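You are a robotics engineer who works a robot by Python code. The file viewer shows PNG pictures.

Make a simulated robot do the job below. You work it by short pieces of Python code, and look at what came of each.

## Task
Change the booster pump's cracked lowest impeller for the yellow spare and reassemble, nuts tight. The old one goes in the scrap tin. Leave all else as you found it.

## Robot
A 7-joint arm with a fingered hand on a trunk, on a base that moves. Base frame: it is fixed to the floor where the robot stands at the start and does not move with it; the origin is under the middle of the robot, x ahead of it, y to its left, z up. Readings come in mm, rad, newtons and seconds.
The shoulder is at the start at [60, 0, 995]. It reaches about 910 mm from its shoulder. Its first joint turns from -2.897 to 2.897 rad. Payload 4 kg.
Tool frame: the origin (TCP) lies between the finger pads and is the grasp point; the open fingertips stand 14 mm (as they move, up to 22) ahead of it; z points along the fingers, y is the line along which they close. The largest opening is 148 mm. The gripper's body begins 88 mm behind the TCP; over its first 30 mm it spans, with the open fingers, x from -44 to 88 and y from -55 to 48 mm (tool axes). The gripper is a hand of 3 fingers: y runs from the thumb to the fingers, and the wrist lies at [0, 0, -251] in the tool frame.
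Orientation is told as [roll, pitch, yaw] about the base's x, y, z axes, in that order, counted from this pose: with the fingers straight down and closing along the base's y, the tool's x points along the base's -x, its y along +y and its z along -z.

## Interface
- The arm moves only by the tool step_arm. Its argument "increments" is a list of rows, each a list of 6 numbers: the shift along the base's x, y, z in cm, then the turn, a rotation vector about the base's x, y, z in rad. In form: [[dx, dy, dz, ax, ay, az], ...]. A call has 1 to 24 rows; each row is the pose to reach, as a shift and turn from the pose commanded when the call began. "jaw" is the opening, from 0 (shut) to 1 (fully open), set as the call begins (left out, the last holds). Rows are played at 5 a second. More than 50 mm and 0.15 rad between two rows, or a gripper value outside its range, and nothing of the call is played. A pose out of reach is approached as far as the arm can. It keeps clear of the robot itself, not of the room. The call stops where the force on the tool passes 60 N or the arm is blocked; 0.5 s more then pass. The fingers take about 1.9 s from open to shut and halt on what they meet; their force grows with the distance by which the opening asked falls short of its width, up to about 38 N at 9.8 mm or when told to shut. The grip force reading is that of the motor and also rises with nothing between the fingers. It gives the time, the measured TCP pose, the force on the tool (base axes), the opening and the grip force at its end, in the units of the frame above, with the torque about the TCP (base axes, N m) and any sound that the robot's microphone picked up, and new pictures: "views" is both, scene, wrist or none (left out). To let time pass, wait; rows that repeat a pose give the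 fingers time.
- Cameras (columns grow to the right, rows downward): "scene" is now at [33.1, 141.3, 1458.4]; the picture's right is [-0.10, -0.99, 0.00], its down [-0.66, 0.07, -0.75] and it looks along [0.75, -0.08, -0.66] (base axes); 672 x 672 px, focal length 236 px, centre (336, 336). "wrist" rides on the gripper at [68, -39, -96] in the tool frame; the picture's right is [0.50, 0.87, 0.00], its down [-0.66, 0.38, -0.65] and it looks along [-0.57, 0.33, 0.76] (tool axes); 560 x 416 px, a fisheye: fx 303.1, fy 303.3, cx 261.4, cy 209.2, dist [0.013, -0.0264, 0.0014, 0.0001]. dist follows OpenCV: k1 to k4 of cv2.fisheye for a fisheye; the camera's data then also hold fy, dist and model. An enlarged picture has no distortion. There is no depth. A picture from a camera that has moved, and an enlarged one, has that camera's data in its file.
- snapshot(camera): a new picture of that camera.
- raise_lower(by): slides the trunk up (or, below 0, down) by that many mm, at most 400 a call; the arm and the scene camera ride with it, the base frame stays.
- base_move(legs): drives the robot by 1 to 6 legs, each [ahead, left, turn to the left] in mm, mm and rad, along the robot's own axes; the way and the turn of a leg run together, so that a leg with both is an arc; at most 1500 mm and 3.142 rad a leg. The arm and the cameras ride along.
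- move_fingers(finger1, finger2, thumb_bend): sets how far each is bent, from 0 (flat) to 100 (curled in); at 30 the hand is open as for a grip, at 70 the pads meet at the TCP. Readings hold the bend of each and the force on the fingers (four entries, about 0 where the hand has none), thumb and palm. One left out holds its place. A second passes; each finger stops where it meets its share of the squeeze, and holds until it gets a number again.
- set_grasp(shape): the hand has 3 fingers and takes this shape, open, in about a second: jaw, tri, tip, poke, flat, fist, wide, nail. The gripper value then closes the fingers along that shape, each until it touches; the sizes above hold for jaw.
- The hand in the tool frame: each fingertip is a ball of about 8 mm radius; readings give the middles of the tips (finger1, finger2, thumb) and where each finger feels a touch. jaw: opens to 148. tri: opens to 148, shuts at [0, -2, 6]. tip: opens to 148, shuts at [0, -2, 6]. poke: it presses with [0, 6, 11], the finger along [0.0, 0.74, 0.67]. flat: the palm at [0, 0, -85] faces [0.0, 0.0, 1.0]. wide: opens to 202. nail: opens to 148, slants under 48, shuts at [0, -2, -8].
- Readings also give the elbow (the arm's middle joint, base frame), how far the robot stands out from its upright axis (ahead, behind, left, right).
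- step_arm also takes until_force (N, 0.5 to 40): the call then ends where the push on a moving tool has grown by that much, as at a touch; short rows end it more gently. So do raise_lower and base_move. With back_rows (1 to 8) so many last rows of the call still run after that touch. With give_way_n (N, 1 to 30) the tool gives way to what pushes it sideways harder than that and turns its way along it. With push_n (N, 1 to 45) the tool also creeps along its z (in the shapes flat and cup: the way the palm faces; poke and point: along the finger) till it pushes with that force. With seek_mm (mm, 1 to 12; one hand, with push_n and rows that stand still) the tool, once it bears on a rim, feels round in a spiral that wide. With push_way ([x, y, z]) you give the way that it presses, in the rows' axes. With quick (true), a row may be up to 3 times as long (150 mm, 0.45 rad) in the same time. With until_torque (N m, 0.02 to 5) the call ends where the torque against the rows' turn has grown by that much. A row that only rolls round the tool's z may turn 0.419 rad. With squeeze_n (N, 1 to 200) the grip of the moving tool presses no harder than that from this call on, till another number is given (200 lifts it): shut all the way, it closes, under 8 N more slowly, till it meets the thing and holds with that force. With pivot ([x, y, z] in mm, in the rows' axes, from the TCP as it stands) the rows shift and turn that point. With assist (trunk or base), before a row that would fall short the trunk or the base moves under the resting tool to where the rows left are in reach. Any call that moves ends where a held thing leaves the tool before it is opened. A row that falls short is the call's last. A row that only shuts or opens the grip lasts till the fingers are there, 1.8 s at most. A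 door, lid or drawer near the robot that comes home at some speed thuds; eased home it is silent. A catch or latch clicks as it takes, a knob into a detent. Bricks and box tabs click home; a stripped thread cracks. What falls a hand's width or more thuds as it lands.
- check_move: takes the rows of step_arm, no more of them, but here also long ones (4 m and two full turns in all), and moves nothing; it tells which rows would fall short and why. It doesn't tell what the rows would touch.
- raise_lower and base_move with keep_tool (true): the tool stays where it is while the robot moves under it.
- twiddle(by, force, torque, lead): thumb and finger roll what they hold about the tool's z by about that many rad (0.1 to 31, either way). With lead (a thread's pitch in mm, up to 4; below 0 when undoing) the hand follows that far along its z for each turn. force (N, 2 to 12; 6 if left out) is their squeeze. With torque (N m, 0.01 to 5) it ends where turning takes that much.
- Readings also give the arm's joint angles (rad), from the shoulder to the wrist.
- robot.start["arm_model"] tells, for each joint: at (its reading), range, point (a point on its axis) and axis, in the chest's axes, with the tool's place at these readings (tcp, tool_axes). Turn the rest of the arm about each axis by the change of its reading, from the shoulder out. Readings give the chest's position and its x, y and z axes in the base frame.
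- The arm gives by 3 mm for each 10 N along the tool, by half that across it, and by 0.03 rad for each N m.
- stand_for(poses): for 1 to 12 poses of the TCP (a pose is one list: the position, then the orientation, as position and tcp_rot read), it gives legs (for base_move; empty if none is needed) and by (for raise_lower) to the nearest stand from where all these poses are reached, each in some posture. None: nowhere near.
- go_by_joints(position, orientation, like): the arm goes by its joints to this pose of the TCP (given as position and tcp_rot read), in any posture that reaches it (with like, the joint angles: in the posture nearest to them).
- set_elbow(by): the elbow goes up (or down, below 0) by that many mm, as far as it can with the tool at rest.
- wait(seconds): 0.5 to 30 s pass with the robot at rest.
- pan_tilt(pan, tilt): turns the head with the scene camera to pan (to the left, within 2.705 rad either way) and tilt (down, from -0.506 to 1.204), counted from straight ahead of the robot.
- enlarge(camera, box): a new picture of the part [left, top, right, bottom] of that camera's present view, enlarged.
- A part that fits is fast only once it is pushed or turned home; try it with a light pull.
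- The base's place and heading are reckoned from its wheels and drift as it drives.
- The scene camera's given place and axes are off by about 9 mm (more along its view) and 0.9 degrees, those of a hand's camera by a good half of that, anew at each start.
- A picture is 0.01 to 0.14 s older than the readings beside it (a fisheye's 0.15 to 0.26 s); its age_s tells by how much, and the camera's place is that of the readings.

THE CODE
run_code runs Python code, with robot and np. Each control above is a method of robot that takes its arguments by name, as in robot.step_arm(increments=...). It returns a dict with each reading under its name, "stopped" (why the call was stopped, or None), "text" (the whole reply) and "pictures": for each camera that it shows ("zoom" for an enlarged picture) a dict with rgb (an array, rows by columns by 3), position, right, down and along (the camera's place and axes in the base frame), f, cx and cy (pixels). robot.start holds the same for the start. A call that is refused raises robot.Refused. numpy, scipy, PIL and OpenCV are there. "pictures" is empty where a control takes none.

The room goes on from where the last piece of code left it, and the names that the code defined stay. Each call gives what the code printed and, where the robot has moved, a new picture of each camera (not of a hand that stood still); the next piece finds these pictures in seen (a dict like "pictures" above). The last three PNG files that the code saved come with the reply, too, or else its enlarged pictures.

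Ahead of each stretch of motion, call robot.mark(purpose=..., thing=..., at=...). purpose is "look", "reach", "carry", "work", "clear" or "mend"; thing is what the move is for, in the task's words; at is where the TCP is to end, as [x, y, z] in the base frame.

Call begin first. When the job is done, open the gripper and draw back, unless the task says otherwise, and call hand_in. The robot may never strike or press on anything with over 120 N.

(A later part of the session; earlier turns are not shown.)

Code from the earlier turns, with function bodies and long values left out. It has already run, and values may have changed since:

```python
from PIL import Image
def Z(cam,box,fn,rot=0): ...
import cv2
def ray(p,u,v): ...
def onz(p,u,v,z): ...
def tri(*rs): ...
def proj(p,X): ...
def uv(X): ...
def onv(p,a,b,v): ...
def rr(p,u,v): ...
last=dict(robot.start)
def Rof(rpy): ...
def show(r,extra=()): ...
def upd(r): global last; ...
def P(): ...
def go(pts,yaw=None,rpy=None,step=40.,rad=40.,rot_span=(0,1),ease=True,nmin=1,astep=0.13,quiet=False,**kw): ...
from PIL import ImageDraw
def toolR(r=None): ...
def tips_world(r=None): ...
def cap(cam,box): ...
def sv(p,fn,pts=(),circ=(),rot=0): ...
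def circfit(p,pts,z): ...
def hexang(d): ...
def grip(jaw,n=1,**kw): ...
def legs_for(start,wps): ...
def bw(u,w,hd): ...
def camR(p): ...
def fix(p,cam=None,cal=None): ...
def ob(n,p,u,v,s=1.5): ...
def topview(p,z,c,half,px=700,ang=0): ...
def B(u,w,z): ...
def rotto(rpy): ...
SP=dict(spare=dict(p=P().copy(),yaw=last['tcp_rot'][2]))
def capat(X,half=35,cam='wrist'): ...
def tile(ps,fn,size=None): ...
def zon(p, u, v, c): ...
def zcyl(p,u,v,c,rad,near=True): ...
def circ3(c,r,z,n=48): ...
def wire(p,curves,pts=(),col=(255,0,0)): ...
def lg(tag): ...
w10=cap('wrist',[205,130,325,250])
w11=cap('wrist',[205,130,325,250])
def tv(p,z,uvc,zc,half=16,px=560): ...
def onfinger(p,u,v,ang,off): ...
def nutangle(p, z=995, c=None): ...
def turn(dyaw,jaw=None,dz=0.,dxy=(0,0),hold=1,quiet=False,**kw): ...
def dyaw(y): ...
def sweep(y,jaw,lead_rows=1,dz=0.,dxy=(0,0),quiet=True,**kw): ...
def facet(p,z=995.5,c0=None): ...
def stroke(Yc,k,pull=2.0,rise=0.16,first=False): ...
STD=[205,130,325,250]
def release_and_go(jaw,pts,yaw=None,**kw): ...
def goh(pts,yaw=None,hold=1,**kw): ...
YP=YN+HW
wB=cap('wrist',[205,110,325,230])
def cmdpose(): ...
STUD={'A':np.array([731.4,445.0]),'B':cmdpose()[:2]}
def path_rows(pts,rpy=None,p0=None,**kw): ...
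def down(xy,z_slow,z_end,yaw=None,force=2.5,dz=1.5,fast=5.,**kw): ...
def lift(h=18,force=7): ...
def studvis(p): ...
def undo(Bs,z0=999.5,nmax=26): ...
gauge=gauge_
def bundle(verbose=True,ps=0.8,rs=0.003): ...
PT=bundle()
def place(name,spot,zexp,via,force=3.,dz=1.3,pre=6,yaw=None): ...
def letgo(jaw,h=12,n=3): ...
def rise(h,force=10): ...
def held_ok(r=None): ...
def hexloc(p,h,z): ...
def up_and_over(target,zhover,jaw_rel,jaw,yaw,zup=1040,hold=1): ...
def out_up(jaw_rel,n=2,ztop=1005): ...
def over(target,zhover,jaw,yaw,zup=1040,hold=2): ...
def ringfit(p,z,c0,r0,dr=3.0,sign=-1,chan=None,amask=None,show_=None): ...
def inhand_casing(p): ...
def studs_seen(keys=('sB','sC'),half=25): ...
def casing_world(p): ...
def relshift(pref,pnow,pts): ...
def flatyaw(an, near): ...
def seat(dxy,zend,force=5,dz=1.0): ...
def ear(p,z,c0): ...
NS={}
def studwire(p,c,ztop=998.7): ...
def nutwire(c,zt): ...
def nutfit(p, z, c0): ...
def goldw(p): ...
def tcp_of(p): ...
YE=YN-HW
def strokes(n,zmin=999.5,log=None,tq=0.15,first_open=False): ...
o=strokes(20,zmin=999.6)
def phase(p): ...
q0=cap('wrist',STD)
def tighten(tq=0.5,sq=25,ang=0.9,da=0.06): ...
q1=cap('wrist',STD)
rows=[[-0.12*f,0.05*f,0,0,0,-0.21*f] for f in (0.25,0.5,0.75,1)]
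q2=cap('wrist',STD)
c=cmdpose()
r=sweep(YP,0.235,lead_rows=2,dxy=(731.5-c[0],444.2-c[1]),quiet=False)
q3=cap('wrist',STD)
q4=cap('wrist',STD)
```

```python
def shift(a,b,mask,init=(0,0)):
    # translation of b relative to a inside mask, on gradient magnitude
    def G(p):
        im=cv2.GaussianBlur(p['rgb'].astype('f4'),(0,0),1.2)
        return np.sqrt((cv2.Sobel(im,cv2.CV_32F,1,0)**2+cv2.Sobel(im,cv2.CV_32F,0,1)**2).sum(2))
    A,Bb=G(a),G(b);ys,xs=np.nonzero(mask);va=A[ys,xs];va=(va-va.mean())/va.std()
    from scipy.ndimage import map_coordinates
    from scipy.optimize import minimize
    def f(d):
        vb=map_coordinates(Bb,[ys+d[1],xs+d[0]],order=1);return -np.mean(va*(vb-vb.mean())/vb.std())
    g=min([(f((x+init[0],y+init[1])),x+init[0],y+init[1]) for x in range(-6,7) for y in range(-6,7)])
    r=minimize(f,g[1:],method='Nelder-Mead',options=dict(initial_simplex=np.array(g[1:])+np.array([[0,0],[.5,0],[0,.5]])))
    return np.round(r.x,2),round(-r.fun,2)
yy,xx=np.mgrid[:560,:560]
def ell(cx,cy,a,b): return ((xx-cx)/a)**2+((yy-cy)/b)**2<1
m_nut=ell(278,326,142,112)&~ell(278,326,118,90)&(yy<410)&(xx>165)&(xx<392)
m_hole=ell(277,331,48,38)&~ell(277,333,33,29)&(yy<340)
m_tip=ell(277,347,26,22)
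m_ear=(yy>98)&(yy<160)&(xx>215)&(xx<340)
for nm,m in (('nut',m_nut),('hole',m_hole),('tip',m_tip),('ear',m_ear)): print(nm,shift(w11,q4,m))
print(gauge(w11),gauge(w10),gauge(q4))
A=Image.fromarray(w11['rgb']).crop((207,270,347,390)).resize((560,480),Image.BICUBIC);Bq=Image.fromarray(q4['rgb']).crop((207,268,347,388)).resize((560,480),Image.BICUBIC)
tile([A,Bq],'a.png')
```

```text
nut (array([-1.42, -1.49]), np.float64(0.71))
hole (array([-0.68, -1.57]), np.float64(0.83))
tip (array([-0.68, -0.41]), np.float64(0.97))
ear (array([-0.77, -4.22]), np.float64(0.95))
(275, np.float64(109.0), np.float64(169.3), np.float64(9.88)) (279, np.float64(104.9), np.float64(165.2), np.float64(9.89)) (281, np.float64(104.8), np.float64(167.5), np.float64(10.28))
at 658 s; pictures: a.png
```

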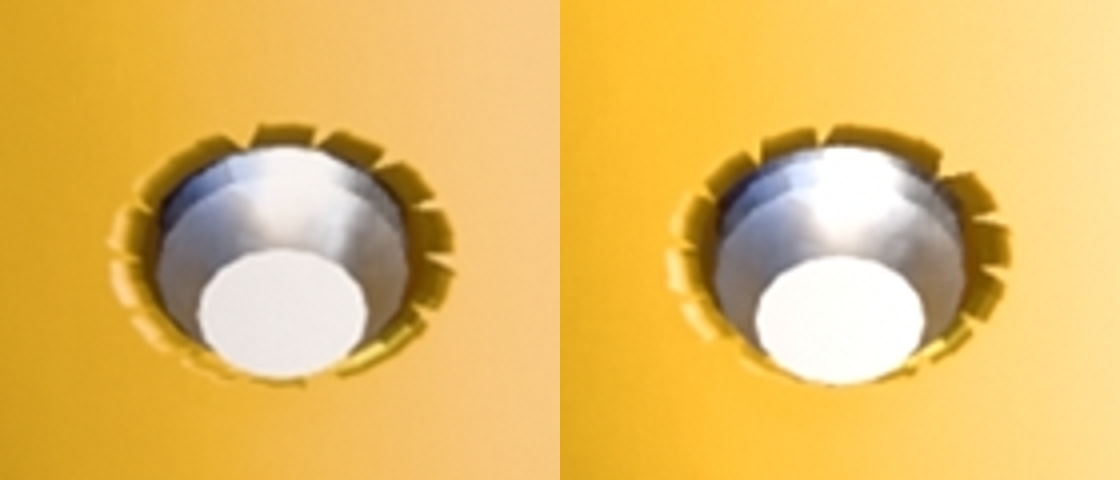

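```python
def holeview(p,z=995.5,c=None,half=6.5,px=280,label=''):
    if c is None:
        im=p['rgb'][270:390,215:345].astype(float);m=(im.min(2)>120)&(im[...,2]>0.8*im[...,0]);ys,xs=np.nonzero(m)
        c=onz(fix(p),215+xs.mean(),270+ys.mean()-8,z)
    im=Image.fromarray(topview(p,z,c,half,px));ImageDraw.Draw(im).text((3,3),label,fill=(255,0,0));return im
def grid(ims,fn,c=4):
    w,h=ims[0].size;o_=Image.new('RGB',(w*c,h*((len(ims)+c-1)//c)))
    for k,i in enumerate(ims): o_.paste(i,((k%c)*w,(k//c)*h))
    o_.save(fn)
L=[('w10',w10),('w11',w11),('o-3',o[-3]),('o-2',o[-2]),('o-1',o[-1]),('q0',q0),('q1',q1),('q2',q2),('q4',q4)]
grid([holeview(p,label=n,px=360) for n,p in L],'a.png',c=3)
for n,p in L: print(n,np.degrees(np.arctan2(p['tool_R'][1,0],p['tool_R'][0,0])).round(1))
```

```text
w10 30.8
w11 59.1
o-3 65.0
o-2 65.0
o-1 65.0
q0 65.0
q1 13.4
q2 1.4
q4 64.1
at 658 s; pictures: a.png
```

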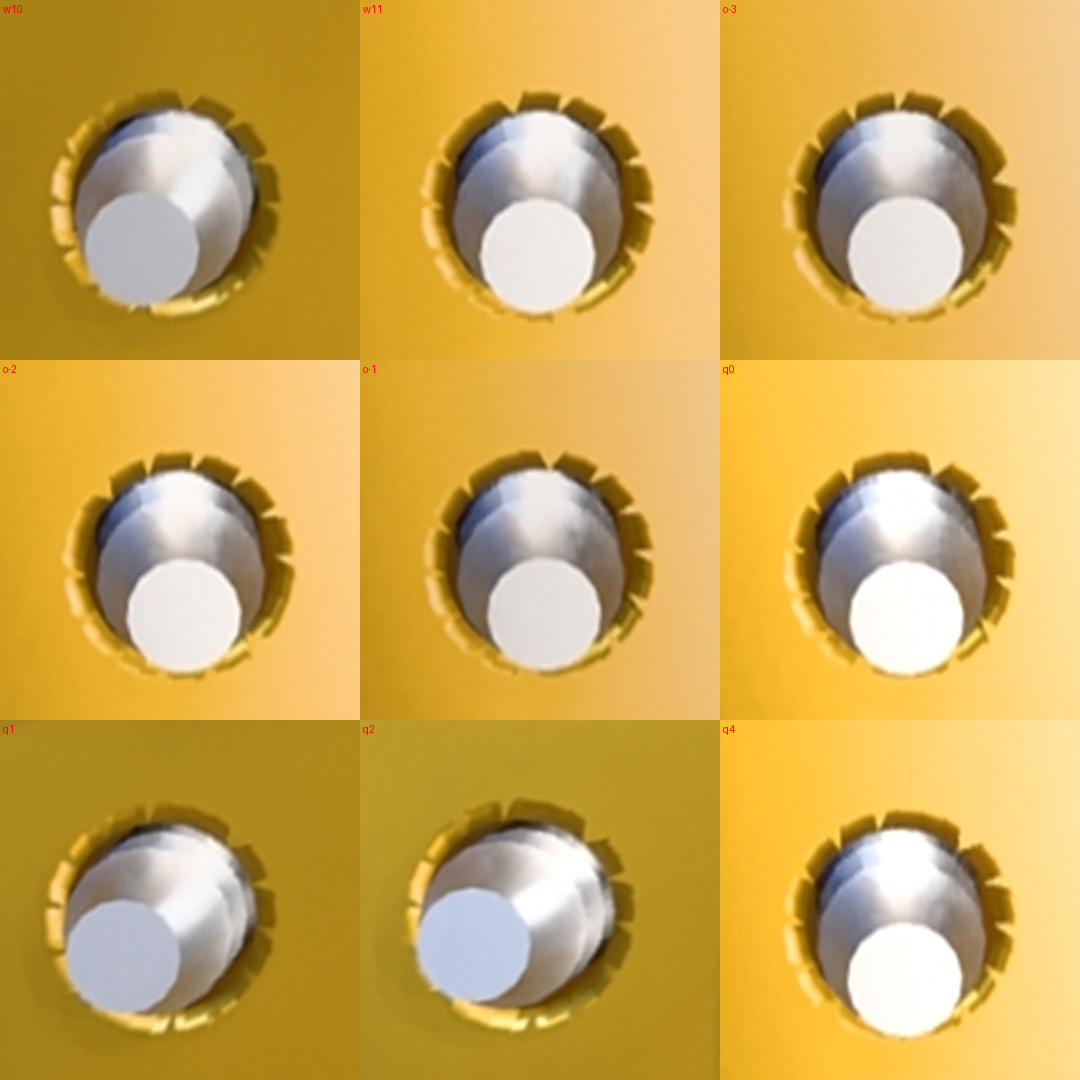

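```python
def to_nut(k,via):
    tgt=(NS[k][:2]*0.6+SP['nut'+k]['p'][:2]*0.4)
    robot.mark(purpose='reach',thing='nut',at=[float(tgt[0]),float(tgt[1]),857.5])
    c=cmdpose()
    r=goh([[c[0],c[1],via[0][2]]]+via[1:]+[[tgt[0],tgt[1],950],[tgt[0],tgt[1],876]],yaw=YP,rad=28,hold=2,jaw=0.245,rot_span=(0.25,0.8))
    pb=capat([tgt[0],tgt[1],854],half=45);f=facet(pb,854,c0=np.array([tgt[0],tgt[1],0]));T=tcp_of(pb)
    print('nut',f,'tcp',T,'cmd',cmdpose());sv(pb,'a.png');return f[0],T
ncB,T=to_nut('B',[[0,0,1050],[660,550,1030]])
```

```text
{'t': 661.1, 'stopped': None, 'position': [629.1, 583.9, 876.8], 'tcp_rot': [0.0, -0.001, -2.011], 'force': [-0.7, -0.5, 0.1], 'moment': [-0.02, -0.02, 0.02], 'grip_width': 36.0, 'grasp_force': 0.0}
nut (array([627.16, 584.09]), np.float64(13.05), np.float64(17.7), 112) tcp [629.06 584.58 877.47] cmd [628.36 584.03 875.47]
at 661 s; pictures: scene, wrist, a.png
```

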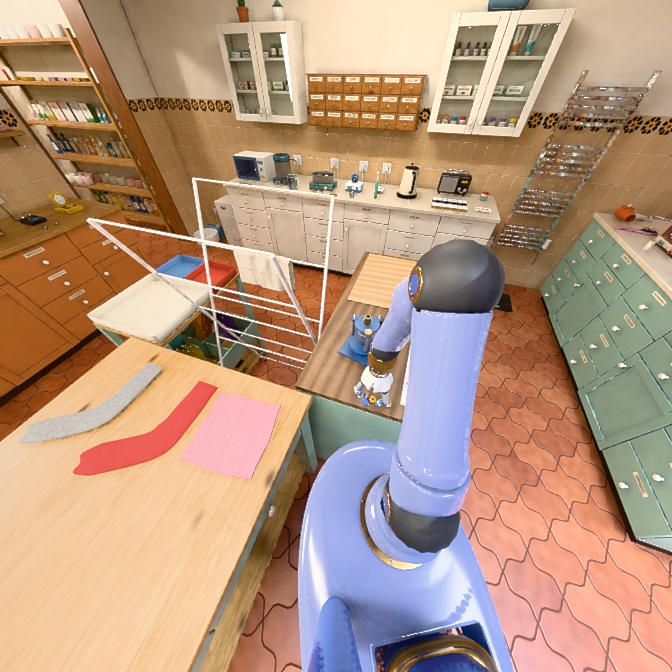

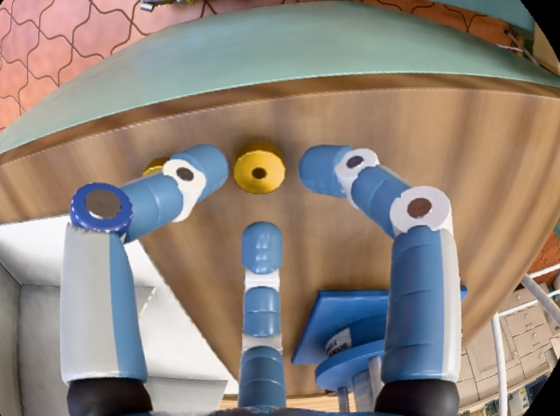

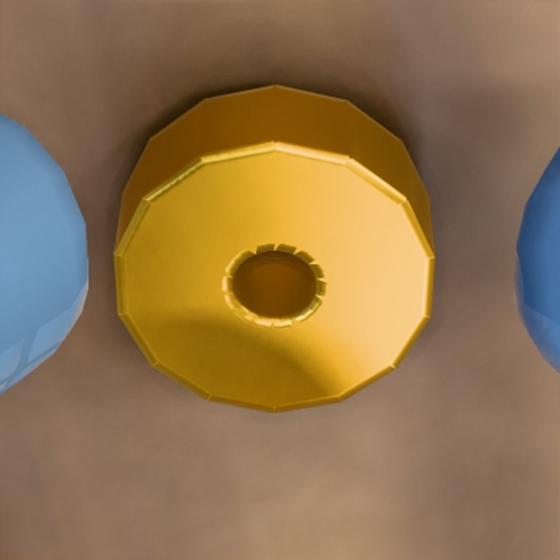

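```python
def pick_nut(nc,T):
    c=cmdpose();xy=nc+0.5*(c[:2]-T[:2])
    r=down(xy,862,857.2,dz=1.7,force=4,fast=7)
    r=grip(0.1,squeeze_n=10)
    p=cap('wrist',STD);T=tcp_of(p);f=facet(p,854,c0=T);print('in hand',f,T,f[0]-T[:2],'top below tcp',T[2]-854)
    return p,f[0]-T[:2],T[2]-854
def carry_nut(k,off,via):
    t=STUD[k]-off*0.6
    robot.mark(purpose='carry',thing='nut',at=[float(t[0]),float(t[1]),1003.5])
    c=cmdpose()
    r=goh([[c[0],c[1],c[2]+50]]+via+[[t[0],t[1],1056],[t[0],t[1],1022]],yaw=YP,rad=28,hold=2)
    print(last['finger forces'])
def align(k,below):
    pa=cap('wrist',STD);pb=cap('wrist',[215,105,315,205]);T=tcp_of(pa)
    zt=T[2]-below;f=facet(pa,zt,c0=T);ec=ringfit(pb,982.5,PT['s'+k],12.4,dr=2.5,sign=1)
    print('nut',f,'ear',ec,'tcp',T,'cmd',cmdpose(),'move',ec[0]-f[0])
    tile([wire(pb,studwire(pb,ec[0])+nutwire(f[0],zt)),pa],'a.png');return ec[0]-f[0],pa,pb
pB,offB,belB=pick_nut(ncB,T)
if held_ok():
    carry_nut('B',offB,[[660,560,1055],[780,440,1058]])
    d,pa,pb=align('B',belB)
```

```text
{'t': 662.7, 'stopped': None, 'position': [626.7, 583.0, 857.4], 'tcp_rot': [0.0, -0.001, -2.011], 'force': [-0.5, 0.2, -0.2], 'moment': [-0.03, -0.01, 0.0], 'grip_width': 36.0, 'grasp_force': 0.1}
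{'t': 664.2, 'stopped': None, 'position': [626.7, 583.1, 857.4], 'tcp_rot': [0.0, -0.001, -2.011], 'force': [0.5, 0.2, 0.3], 'moment': [0.02, 0.0, 0.03], 'grip_width': 26.0, 'grasp_force': 8.7, 'fingertips': [[15.1, 9.7, 3.8], [-14.8, 9.5, 5.5], [0.3, -18.0, 4.3]], 'finger forces': [5.9, 5.8, 0.1, 0.1, 6.0, 0.1]}
in hand (array([625.69, 584.76]), np.float64(12.94), np.float64(17.2), 84) [625.56 584.48 857.97] [0.13 0.28] top below tcp 3.968047988662647
{'t': 667.5, 'stopped': None, 'position': [811.7, 402.4, 1021.1], 'tcp_rot': [0.0, -0.001, -2.011], 'force': [-0.6, 0.8, 0.8], 'moment': [-0.02, 0.04, -0.04], 'grip_width': 26.1, 'grasp_force': 10.3}
[6.5, 6.3, 0.0, 0.1, 7.6, 0.0]
nut (array([809.34, 402.32]), np.float64(12.43), np.float64(16.2), 97) ear (array([810.94, 400.23]), 12.595413339587017, 73) tcp [ 809.66  402.48 1022.37] cmd [ 810.73  401.36 1022.1 ] move [ 1.6  -2.09]
at 668 s; pictures: scene, wrist, a.png
```

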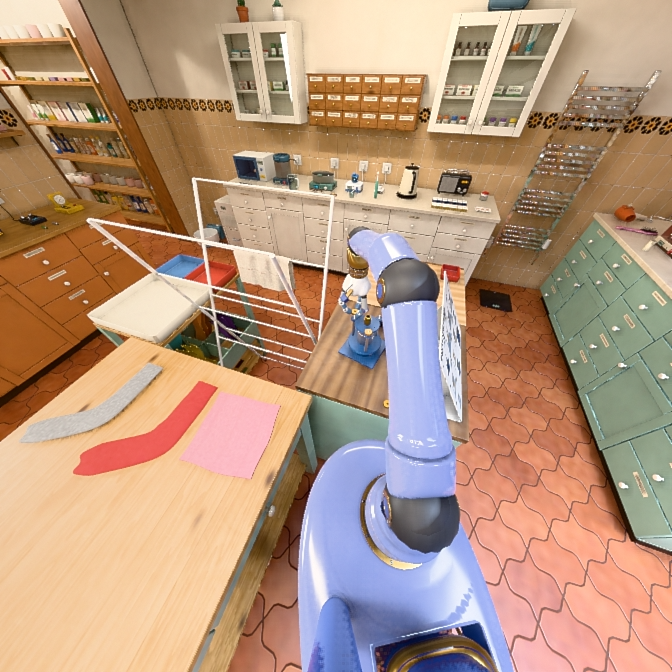

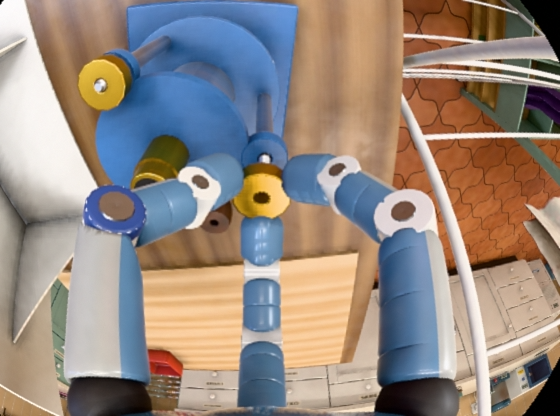

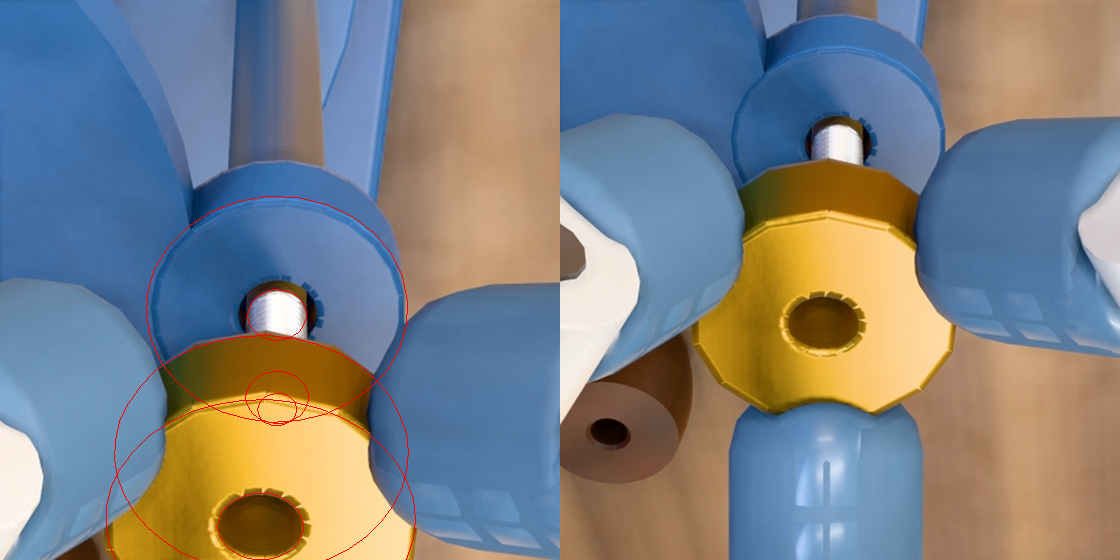

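```python
c=cmdpose()
r=down(c[:2]+d*0.75,1018.5,1017.8,dz=1,force=2.5,fast=1.5)
d,pa,pb=align('B',belB)
```

```text
{'t': 668.6, 'stopped': None, 'position': [812.2, 398.7, 1018.7], 'tcp_rot': [0.0, -0.001, -2.011], 'force': [0.2, 0.2, -0.1], 'moment': [0.0, 0.03, 0.04], 'grip_width': 25.9, 'grasp_force': 10.3}
nut (array([810.73, 399.82]), np.float64(12.4), np.float64(16.1), 95) ear (array([811.21, 401.84]), 12.473666860857904, 73) tcp [ 810.96  399.68 1018.87] cmd [ 812.18  399.58 1017.7 ] move [0.48 2.01]
at 669 s; pictures: scene, wrist, a.png
```

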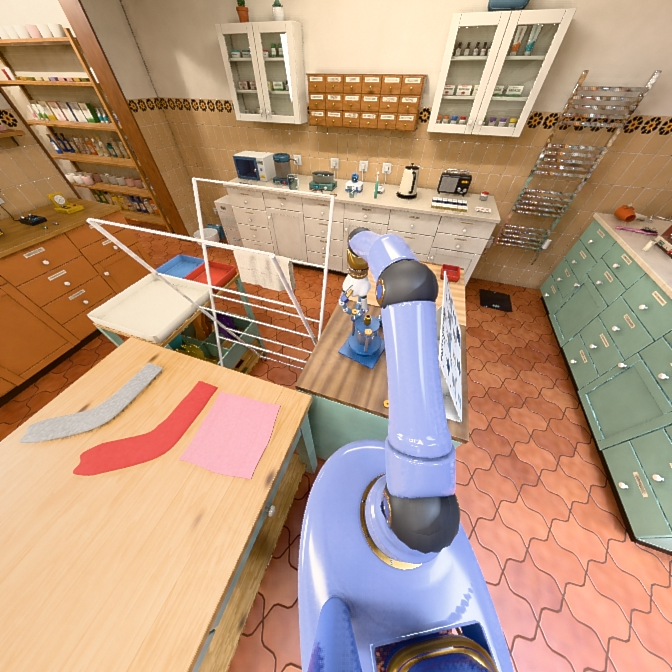

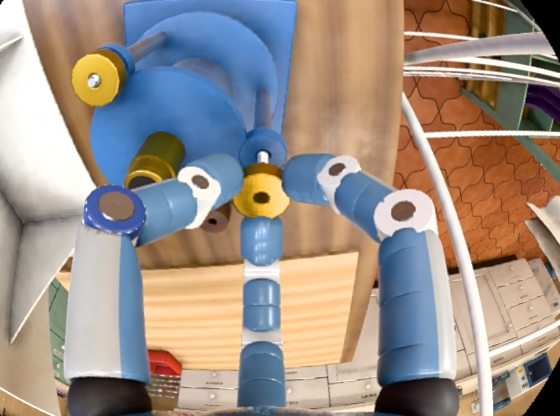

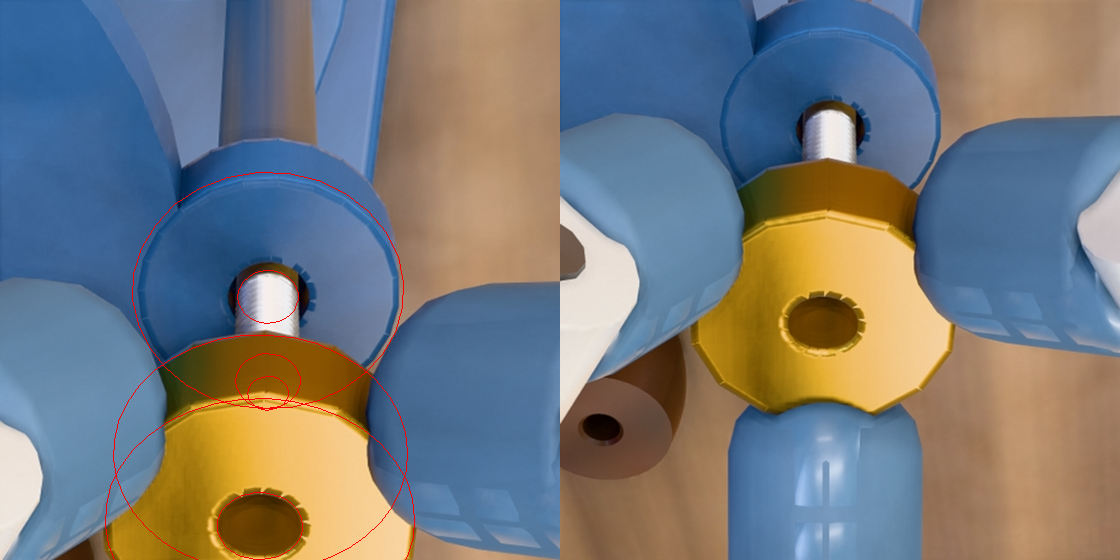

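```python
d,pa,pb=align('B',belB);print(pa.get('age_s'))
```

```text
nut (array([810.73, 399.82]), np.float64(12.4), np.float64(16.1), 96) ear (array([811.2 , 401.69]), 12.528238100884227, 72) tcp [ 810.96  399.68 1018.87] cmd [ 812.18  399.58 1017.7 ] move [0.47 1.87]
0.228
at 669 s; pictures: scene, wrist, a.png
```

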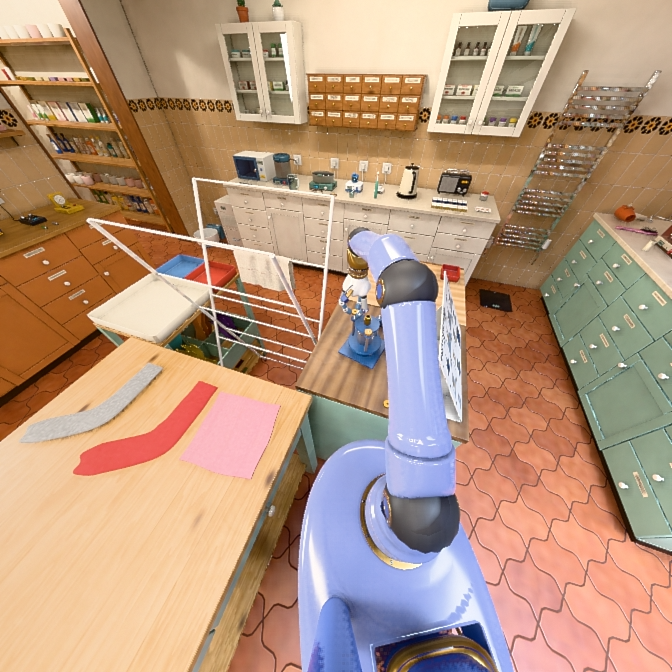

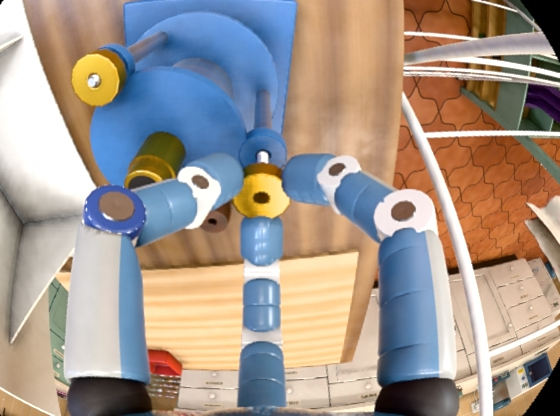

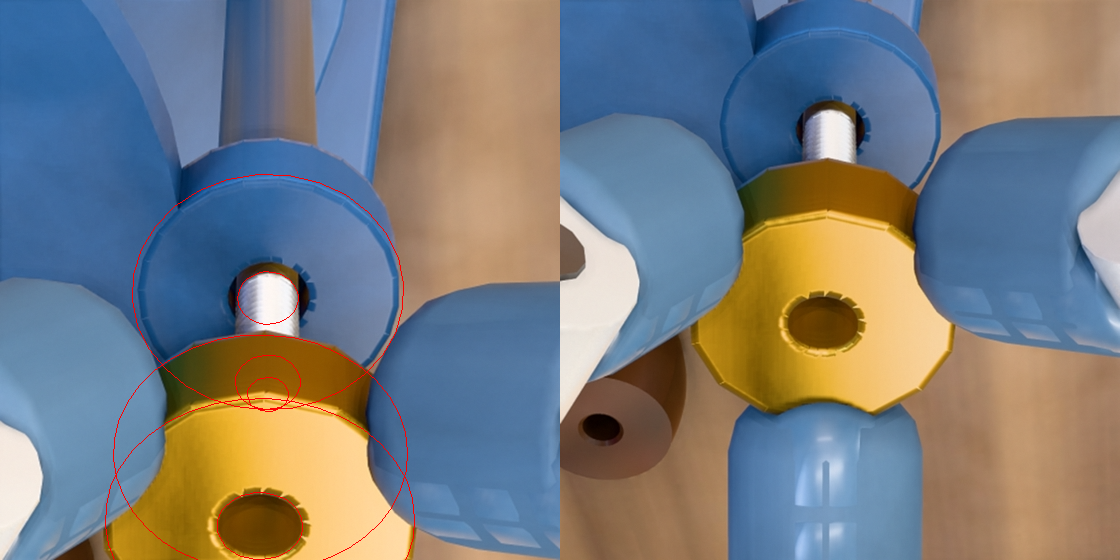

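```python
c=cmdpose()
r=down([812.2,400.5],1016.7,1000,dz=1.0,force=3,fast=1.0)
pa=cap('wrist',STD);sv(pa,'a.png');print(last['finger forces'],last.get('sound'),tcp_of(pa),cmdpose())
```

```text
{'t': 672.2, 'stopped': "stopped in row 16: the force on the tool changed by as much as was asked; the commanded pose now lies on the row's line, as far along as the tool got", 'position': [812.9, 399.4, 1004.4], 'tcp_rot': [0.0, -0.001, -2.011], 'force': [-0.4, 0.7, -1.3], 'moment': [0.02, -0.02, -0.03], 'grip_width': 25.9, 'grasp_force': 9.5}
[6.7, 5.8, 0.0, 0.0, 8.2, 0.0] None [ 811.96  400.98 1004.17] [ 812.36  400.58 1004.13]
at 672 s; pictures: scene, wrist, a.png
```

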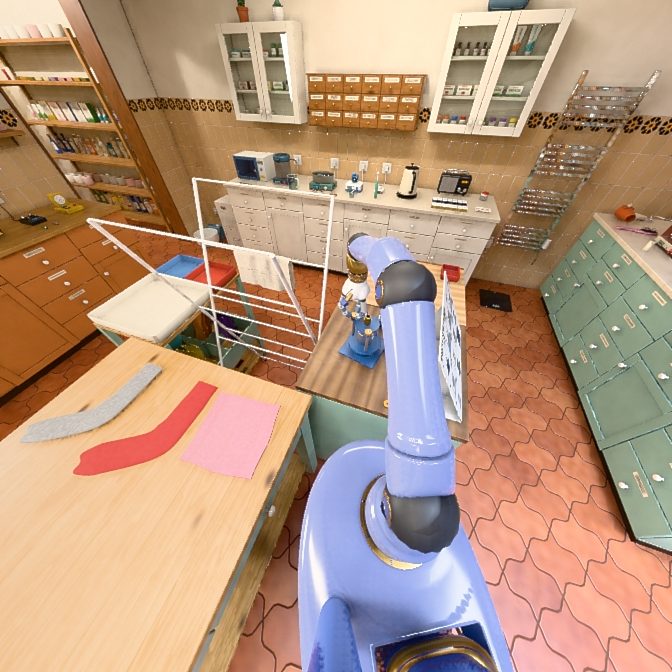

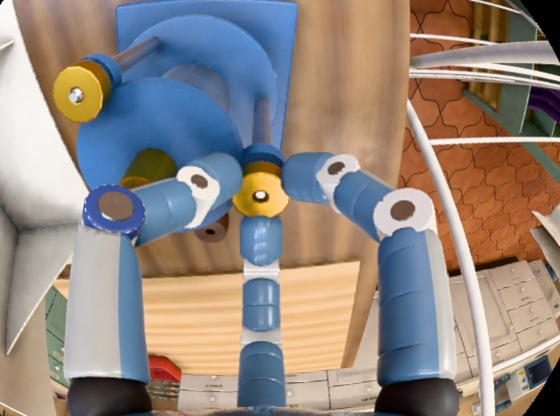

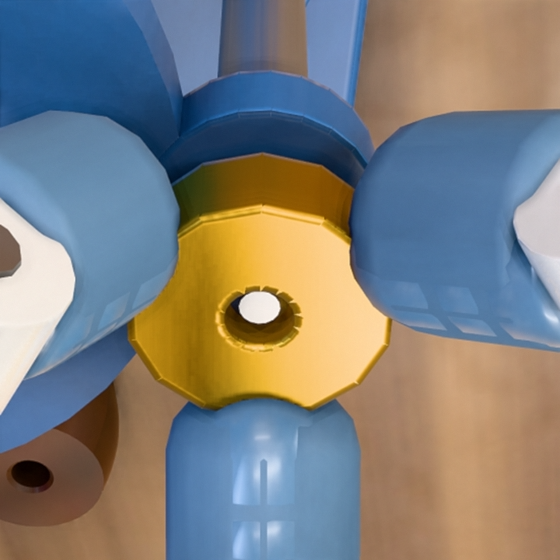

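```python
robot.mark(purpose='work',thing='nut',at=[811,401.2,999.5])
r=sweep(YE,0.1,lead_rows=0,dz=-1.0,dxy=(-1.2,0.3),quiet=False,until_torque=0.25)
strokes.dxy=np.clip(0.1*np.array(r['force'][:2]),-.4,.4)
oB=strokes(9,zmin=999.6);tile([oB[0],oB[-1]],'a.png')
```

```text
673.3 None [810.6, 400.7, 1003.6] [0.0, -0.002, 3.078] F [0.4, -2.4, 0.8] M [0.0, -0.04, 0.02] 26.1 9.4 [7.6, 6.8, 0.0, 0.0, 7.5, 0.0] None
   gauge 13.16 vis 10.2
675.9 z 1003.9 [811.4, 400.1, 1003.3] 3.073 F [0.9, 1.3, -0.4] Mz 0.04 [8.5, 8.2, 0.0, 0.0, 7.7, 0.1] None None
   gauge 13.38 vis 10.2
678.9 z 1003.0 [810.8, 400.9, 1001.6] 3.077 F [-1.0, 0.7, -0.4] Mz 0.05 [8.3, 7.5, 0.0, 0.0, 8.4, 0.1] None None
   gauge 12.87 vis 10.1
681.8 z 1002.8 [811.7, 399.6, 1002.0] 3.078 F [-0.9, -1.8, 0.7] Mz 0.0 [7.6, 7.4, 0.1, 0.1, 6.9, 0.0] None None
   gauge 12.79 vis 10.4
684.6 z 1002.6 [811.3, 401.5, 1002.1] 3.078 F [0.2, -0.3, 0.5] Mz 0.05 [7.8, 7.7, 0.0, 0.1, 7.3, 0.1] None None
   gauge 12.83 vis 10.6
687.4 z 1002.1 [811.2, 400.9, 1001.0] 3.077 F [1.4, 0.3, 0.1] Mz -0.01 [7.7, 6.9, 0.0, 0.1, 7.3, 0.0] None None
   gauge 12.78 vis 10.4
690.1 z 1002.2 [811.5, 400.4, 1001.5] 3.08 F [-1.5, 0.5, -0.1] Mz 0.04 [8.1, 7.0, 0.1, 0.0, 8.1, 0.0] None None
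   gauge 12.47 vis 10.4
692.8 z 1002.1 [810.3, 401.6, 1000.3] 3.075 F [2.8, 0.0, 0.6] Mz 0.02 [7.9, 7.0, 0.1, 0.0, 7.7, 0.0] None None
   gauge 12.31 vis 10.3
695.6 z 1001.8 [811.4, 401.4, 1001.8] 3.082 F [1.8, 1.4, 0.5] Mz 0.02 [8.2, 8.2, 0.0, 0.0, 8.4, 0.0] None None
   gauge 12.36 vis 10.6
698.3 z 1001.1 [810.6, 401.3, 1001.4] 3.071 F [-2.4, 2.1, -0.3] Mz 0.02 [7.2, 7.4, 0.0, 0.0, 8.4, 0.1] None None
at 698 s; pictures: scene, wrist, a.png
```

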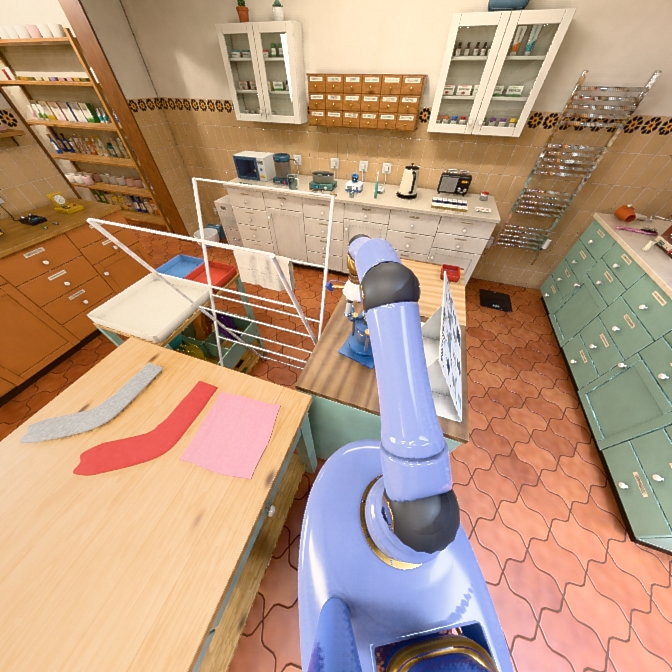

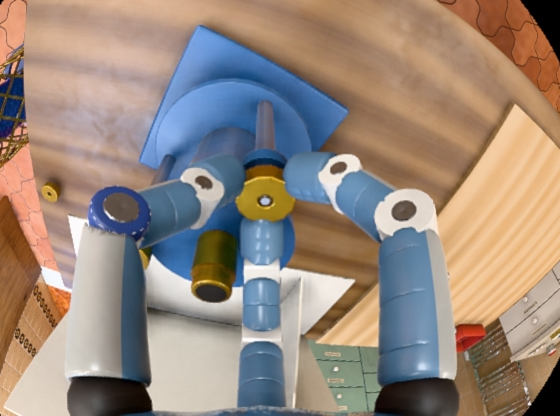

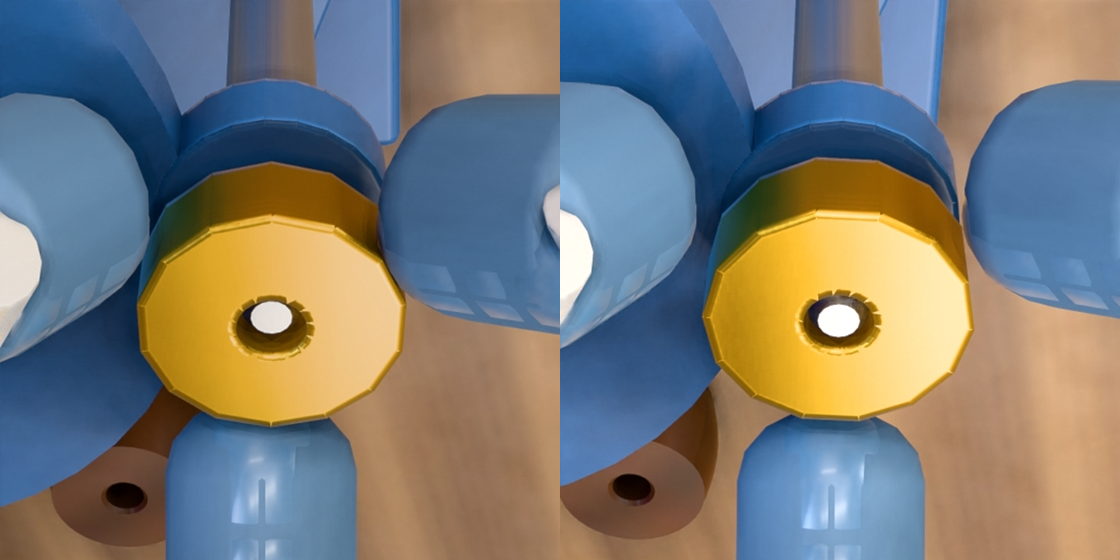

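```python
oB2=strokes(20,zmin=999.6);tile([oB2[-2],oB2[-1]],'a.png')
```

```text
gauge 12.13 vis 10.5
701.1 z 1001.6 [810.7, 401.2, 1001.2] 3.077 F [0.2, -2.6, 0.3] Mz 0.02 [6.9, 7.1, 0.0, 0.1, 6.4, 0.0] None None
   gauge 11.94 vis 10.4
703.9 z 1001.4 [812.1, 401.1, 1001.2] 3.073 F [1.3, 1.7, -0.4] Mz 0.03 [8.1, 8.0, 0.0, 0.0, 7.7, 0.1] None None
   gauge 12.05 vis 11.0
707.0 z 1001.0 [809.4, 399.9, 1000.8] 3.079 F [-1.6, 1.7, -0.2] Mz 0.03 [7.0, 6.9, 0.1, 0.0, 6.7, 0.0] None None
   gauge 11.88 vis 11.4
709.6 z 1000.7 [810.8, 400.8, 999.4] 3.079 F [0.6, -1.5, 0.8] Mz 0.05 [8.1, 8.5, 0.0, 0.0, 7.0, 0.0] None None
   gauge 11.49 vis 13.0
712.5 z 1000.5 [811.5, 401.1, 999.4] 3.078 F [0.2, -1.2, -0.5] Mz 0.0 [5.9, 6.5, 0.0, 0.0, 4.6, 0.0] None None
   gauge 11.77 vis 14.1
715.3 z 1000.6 [810.3, 401.3, 999.6] 3.071 F [-2.0, 0.9, 0.3] Mz 0.04 [7.6, 7.9, 0.0, 0.1, 7.6, 0.0] None None
   gauge 11.58 vis 14.1
718.1 z 1000.2 [810.3, 400.6, 999.3] 3.073 F [-0.3, -0.7, 0.0] Mz 0.06 [5.9, 6.9, 0.0, 0.0, 6.0, 0.0] None None
   gauge 11.2 vis 15.1
721.5 z 999.9 [811.3, 401.1, 998.2] 3.077 F [0.7, -2.8, -0.4] Mz 0.01 [8.0, 8.9, 0.1, 0.0, 5.6, 0.0] None None
   gauge 11.21 vis 14.8
724.9 z 1000.0 [810.5, 401.3, 1000.0] 3.082 F [-2.2, 2.3, -0.2] Mz 0.03 [7.3, 6.7, 0.0, 0.0, 9.1, 0.0] None None
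   gauge 10.86 vis 15.7
727.7 z 999.2 [812.1, 399.9, 998.7] 3.079 F [-0.3, 0.1, 0.1] Mz 0.05 [6.9, 7.0, 0.0, 0.0, 7.7, 0.0] None None
   gauge 10.93 vis 16.1
730.6 z 999.8 [810.6, 399.9, 999.0] 3.077 F [1.3, 1.5, 0.5] Mz 0.09 [7.2, 7.2, 0.1, 0.0, 7.2, 0.0] None None
   gauge 10.83 vis 16.0
733.4 z 998.9 [811.2, 400.9, 998.6] 3.083 F [-0.7, 1.4, 0.1] Mz 0.03 [7.6, 7.5, 0.0, 0.0, 7.8, 0.1] None None
   gauge 10.46 vis 16.6
736.8 z 999.5 [811.6, 400.5, 998.5] 3.083 F [0.2, -0.9, 0.0] Mz -0.01 [4.5, 5.1, 0.0, 0.0, 3.8, 0.1] None None
   gauge 10.24 vis 17.6
739.5 z 999.6 [809.7, 401.6, 998.3] 3.081 F [3.3, 1.4, 0.1] Mz 0.03 [7.7, 7.1, 0.1, 0.0, 7.6, 0.1] None None
   gauge 9.83 vis 17.7
742.4 z 999.3 [810.3, 400.9, 998.9] 3.08 F [-0.6, 1.0, 0.2] Mz 0.07 [6.9, 5.2, 0.0, 0.1, 6.5, 0.1] None None
   gauge 9.64 vis 17.6
745.7 z 999.4 [813.0, 401.6, 999.6] 3.089 F [2.1, 0.0, 0.1] Mz 0.22 [9.3, 11.2, 0.0, 0.1, 6.8, 0.1] None stopped in row 5: the torque grew by the amount asked; the commanded pose is now the measured one
at 746 s; pictures: scene, wrist, a.png
```

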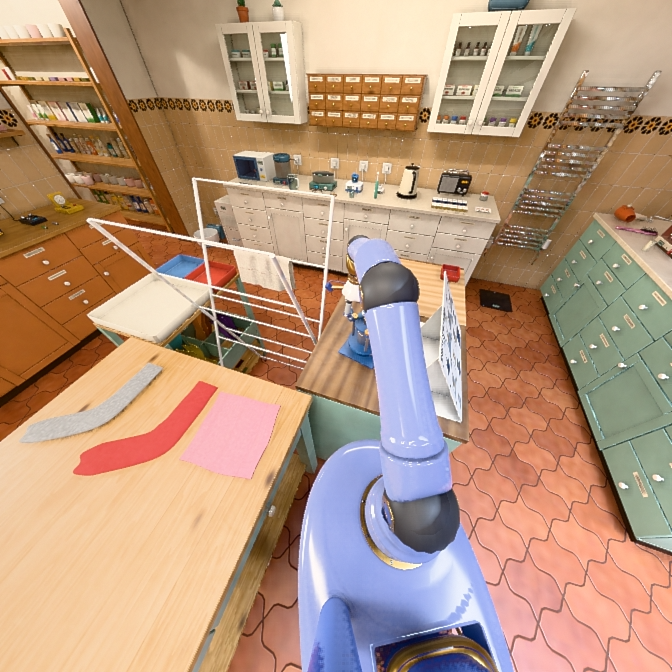

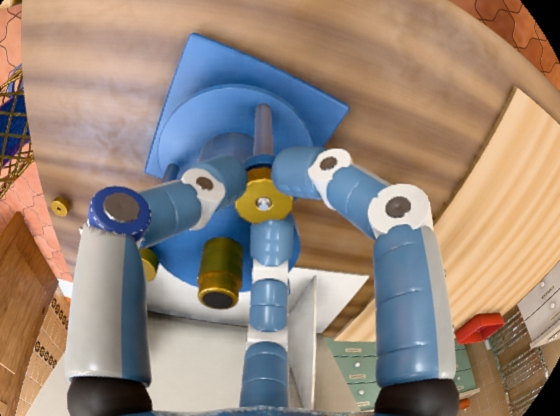

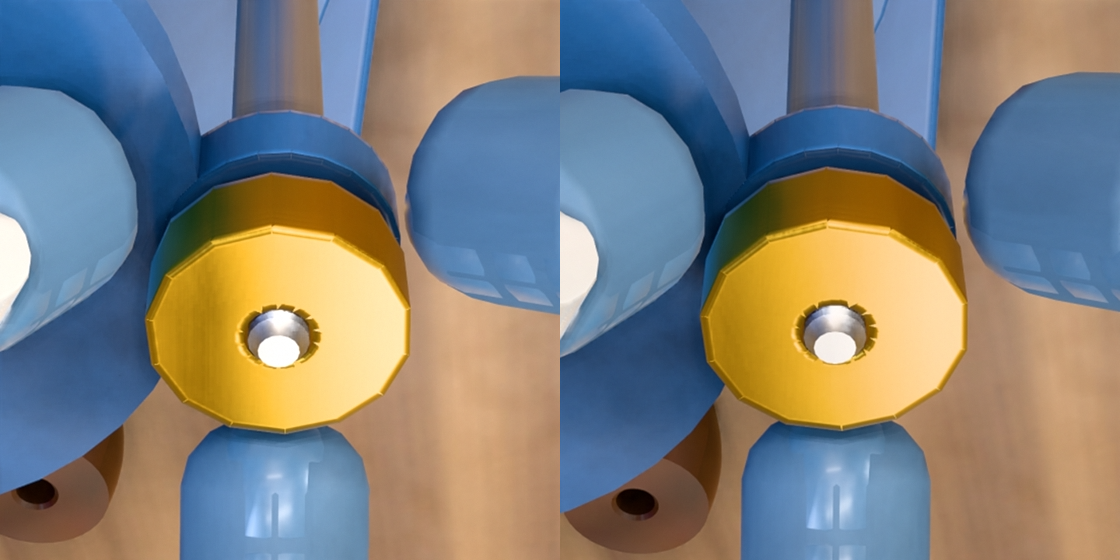

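```python
c=cmdpose()
r=sweep(YP,0.225,lead_rows=1,dxy=(810.7-c[0],401.1-c[1]),dz=999.5-c[2])
qB0=cap('wrist',STD);print('before',phase(qB0),gauge(qB0),cmdpose())
r=tighten(ang=0.96)
qB1=cap('wrist',STD);print('after',phase(qB1))
grid([holeview(p,label=n,px=360) for n,p in [('wB orig',wB),('-2',oB2[-2]),('-1',oB2[-1]),('q0',qB0),('q1',qB1)]],'a.png',c=3)
```

```text
before (array([810.98, 400.14]), np.float64(12.47), np.float64(2.7), 141) (285, np.float64(99.0), np.float64(159.2), np.float64(9.86)) [810.72 401.36 999.23]
753.2 None [807.6, 403.8, 1002.5] turned 54.9 F [-6.8, 11.2, 4.3] M [0.09, 0.09, 0.0] 5.3 3.5 [0.1, 0.1, 0.1, 0.1, 11.2, 0.0] None
after (array([803.95, 404.65]), np.float64(13.23), np.float64(20.8), 35)
at 753 s; pictures: scene, wrist, a.png
```

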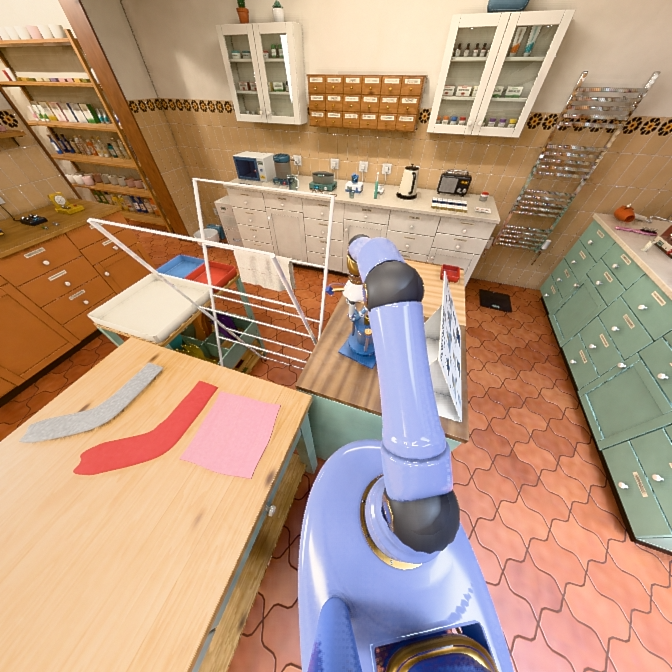

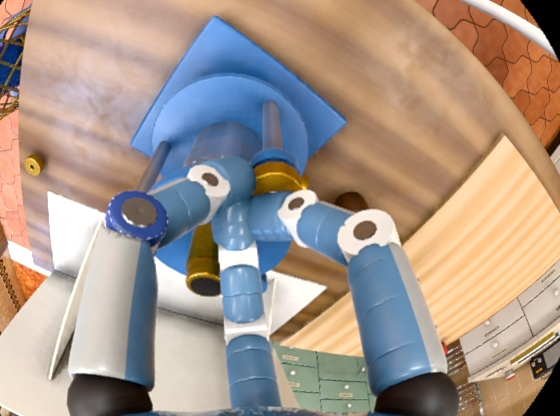

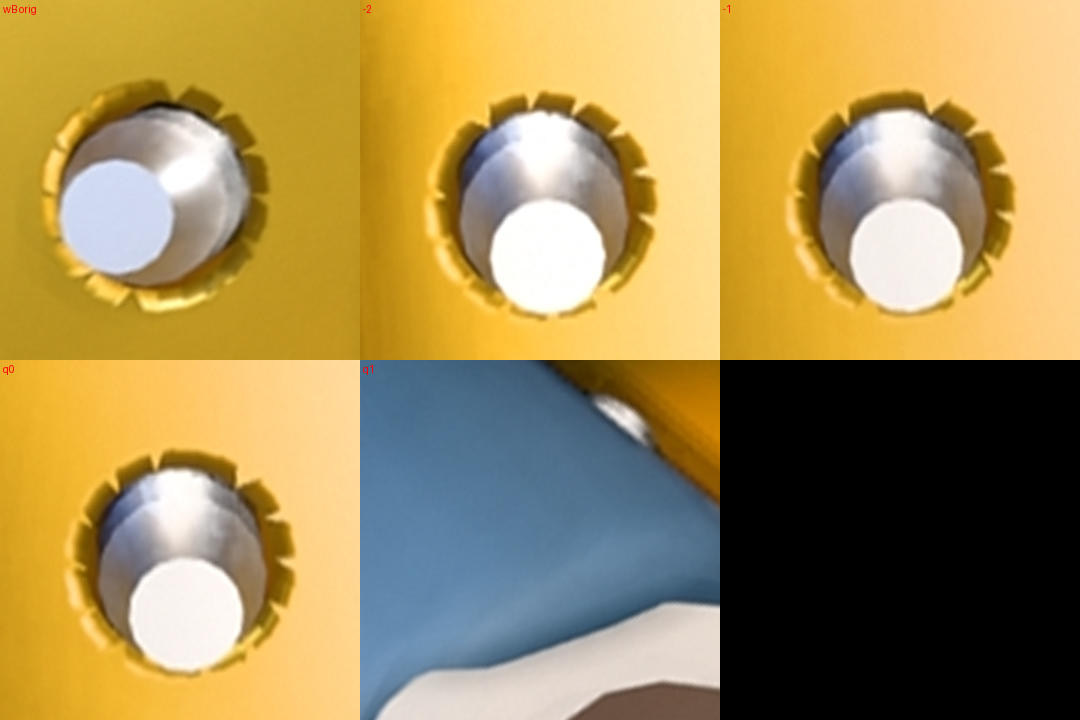

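```python
robot.mark(purpose='mend',thing='nut',at=[810.7,401.3,1002.5])
r=upd(robot.step_arm(increments=[[0,0,0.1*i,0,0,0] for i in (1,2,3,3.2,3.3)],jaw=0.245));show(r,['finger forces','sound'])
qB2=cap('wrist',STD);print('after',phase(qB2),gauge(qB2))
grid([holeview(p,label=n,px=360) for n,p in [('wB orig',wB),('q0',qB0),('q2',qB2)]],'a.png',c=3)
tile([wB,qB2],'b.png');print(np.degrees(np.arctan2(wB['tool_R'][1,0],wB['tool_R'][0,0])),np.degrees(np.arctan2(qB2['tool_R'][1,0],qB2['tool_R'][0,0])),gauge(wB),phase(wB))
```

```text
{'t': 755.8, 'stopped': None, 'position': [810.2, 401.3, 1003.1], 'tcp_rot': [0.005, 0.0, -2.972], 'force': [0.5, 0.4, -0.5], 'moment': [0.03, -0.04, 0.02], 'grip_width': 37.7, 'grasp_force': 0.1, 'finger forces': [0.1, 0.0, 0.0, 0.0, 0.0, 0.0], 'sound': None}
after (array([809.56, 401.19]), np.float64(13.21), np.float64(25.6), 120) (286, np.float64(85.9), np.float64(144.3), np.float64(9.57))
-3.3571117611671943 9.716943287119346 (310, np.float64(122.8), np.float64(170.3), np.float64(7.78)) (array([809.54, 400.05]), np.float64(13.29), np.float64(0.7), 117)
at 756 s; pictures: scene, wrist, a.png, b.png
```

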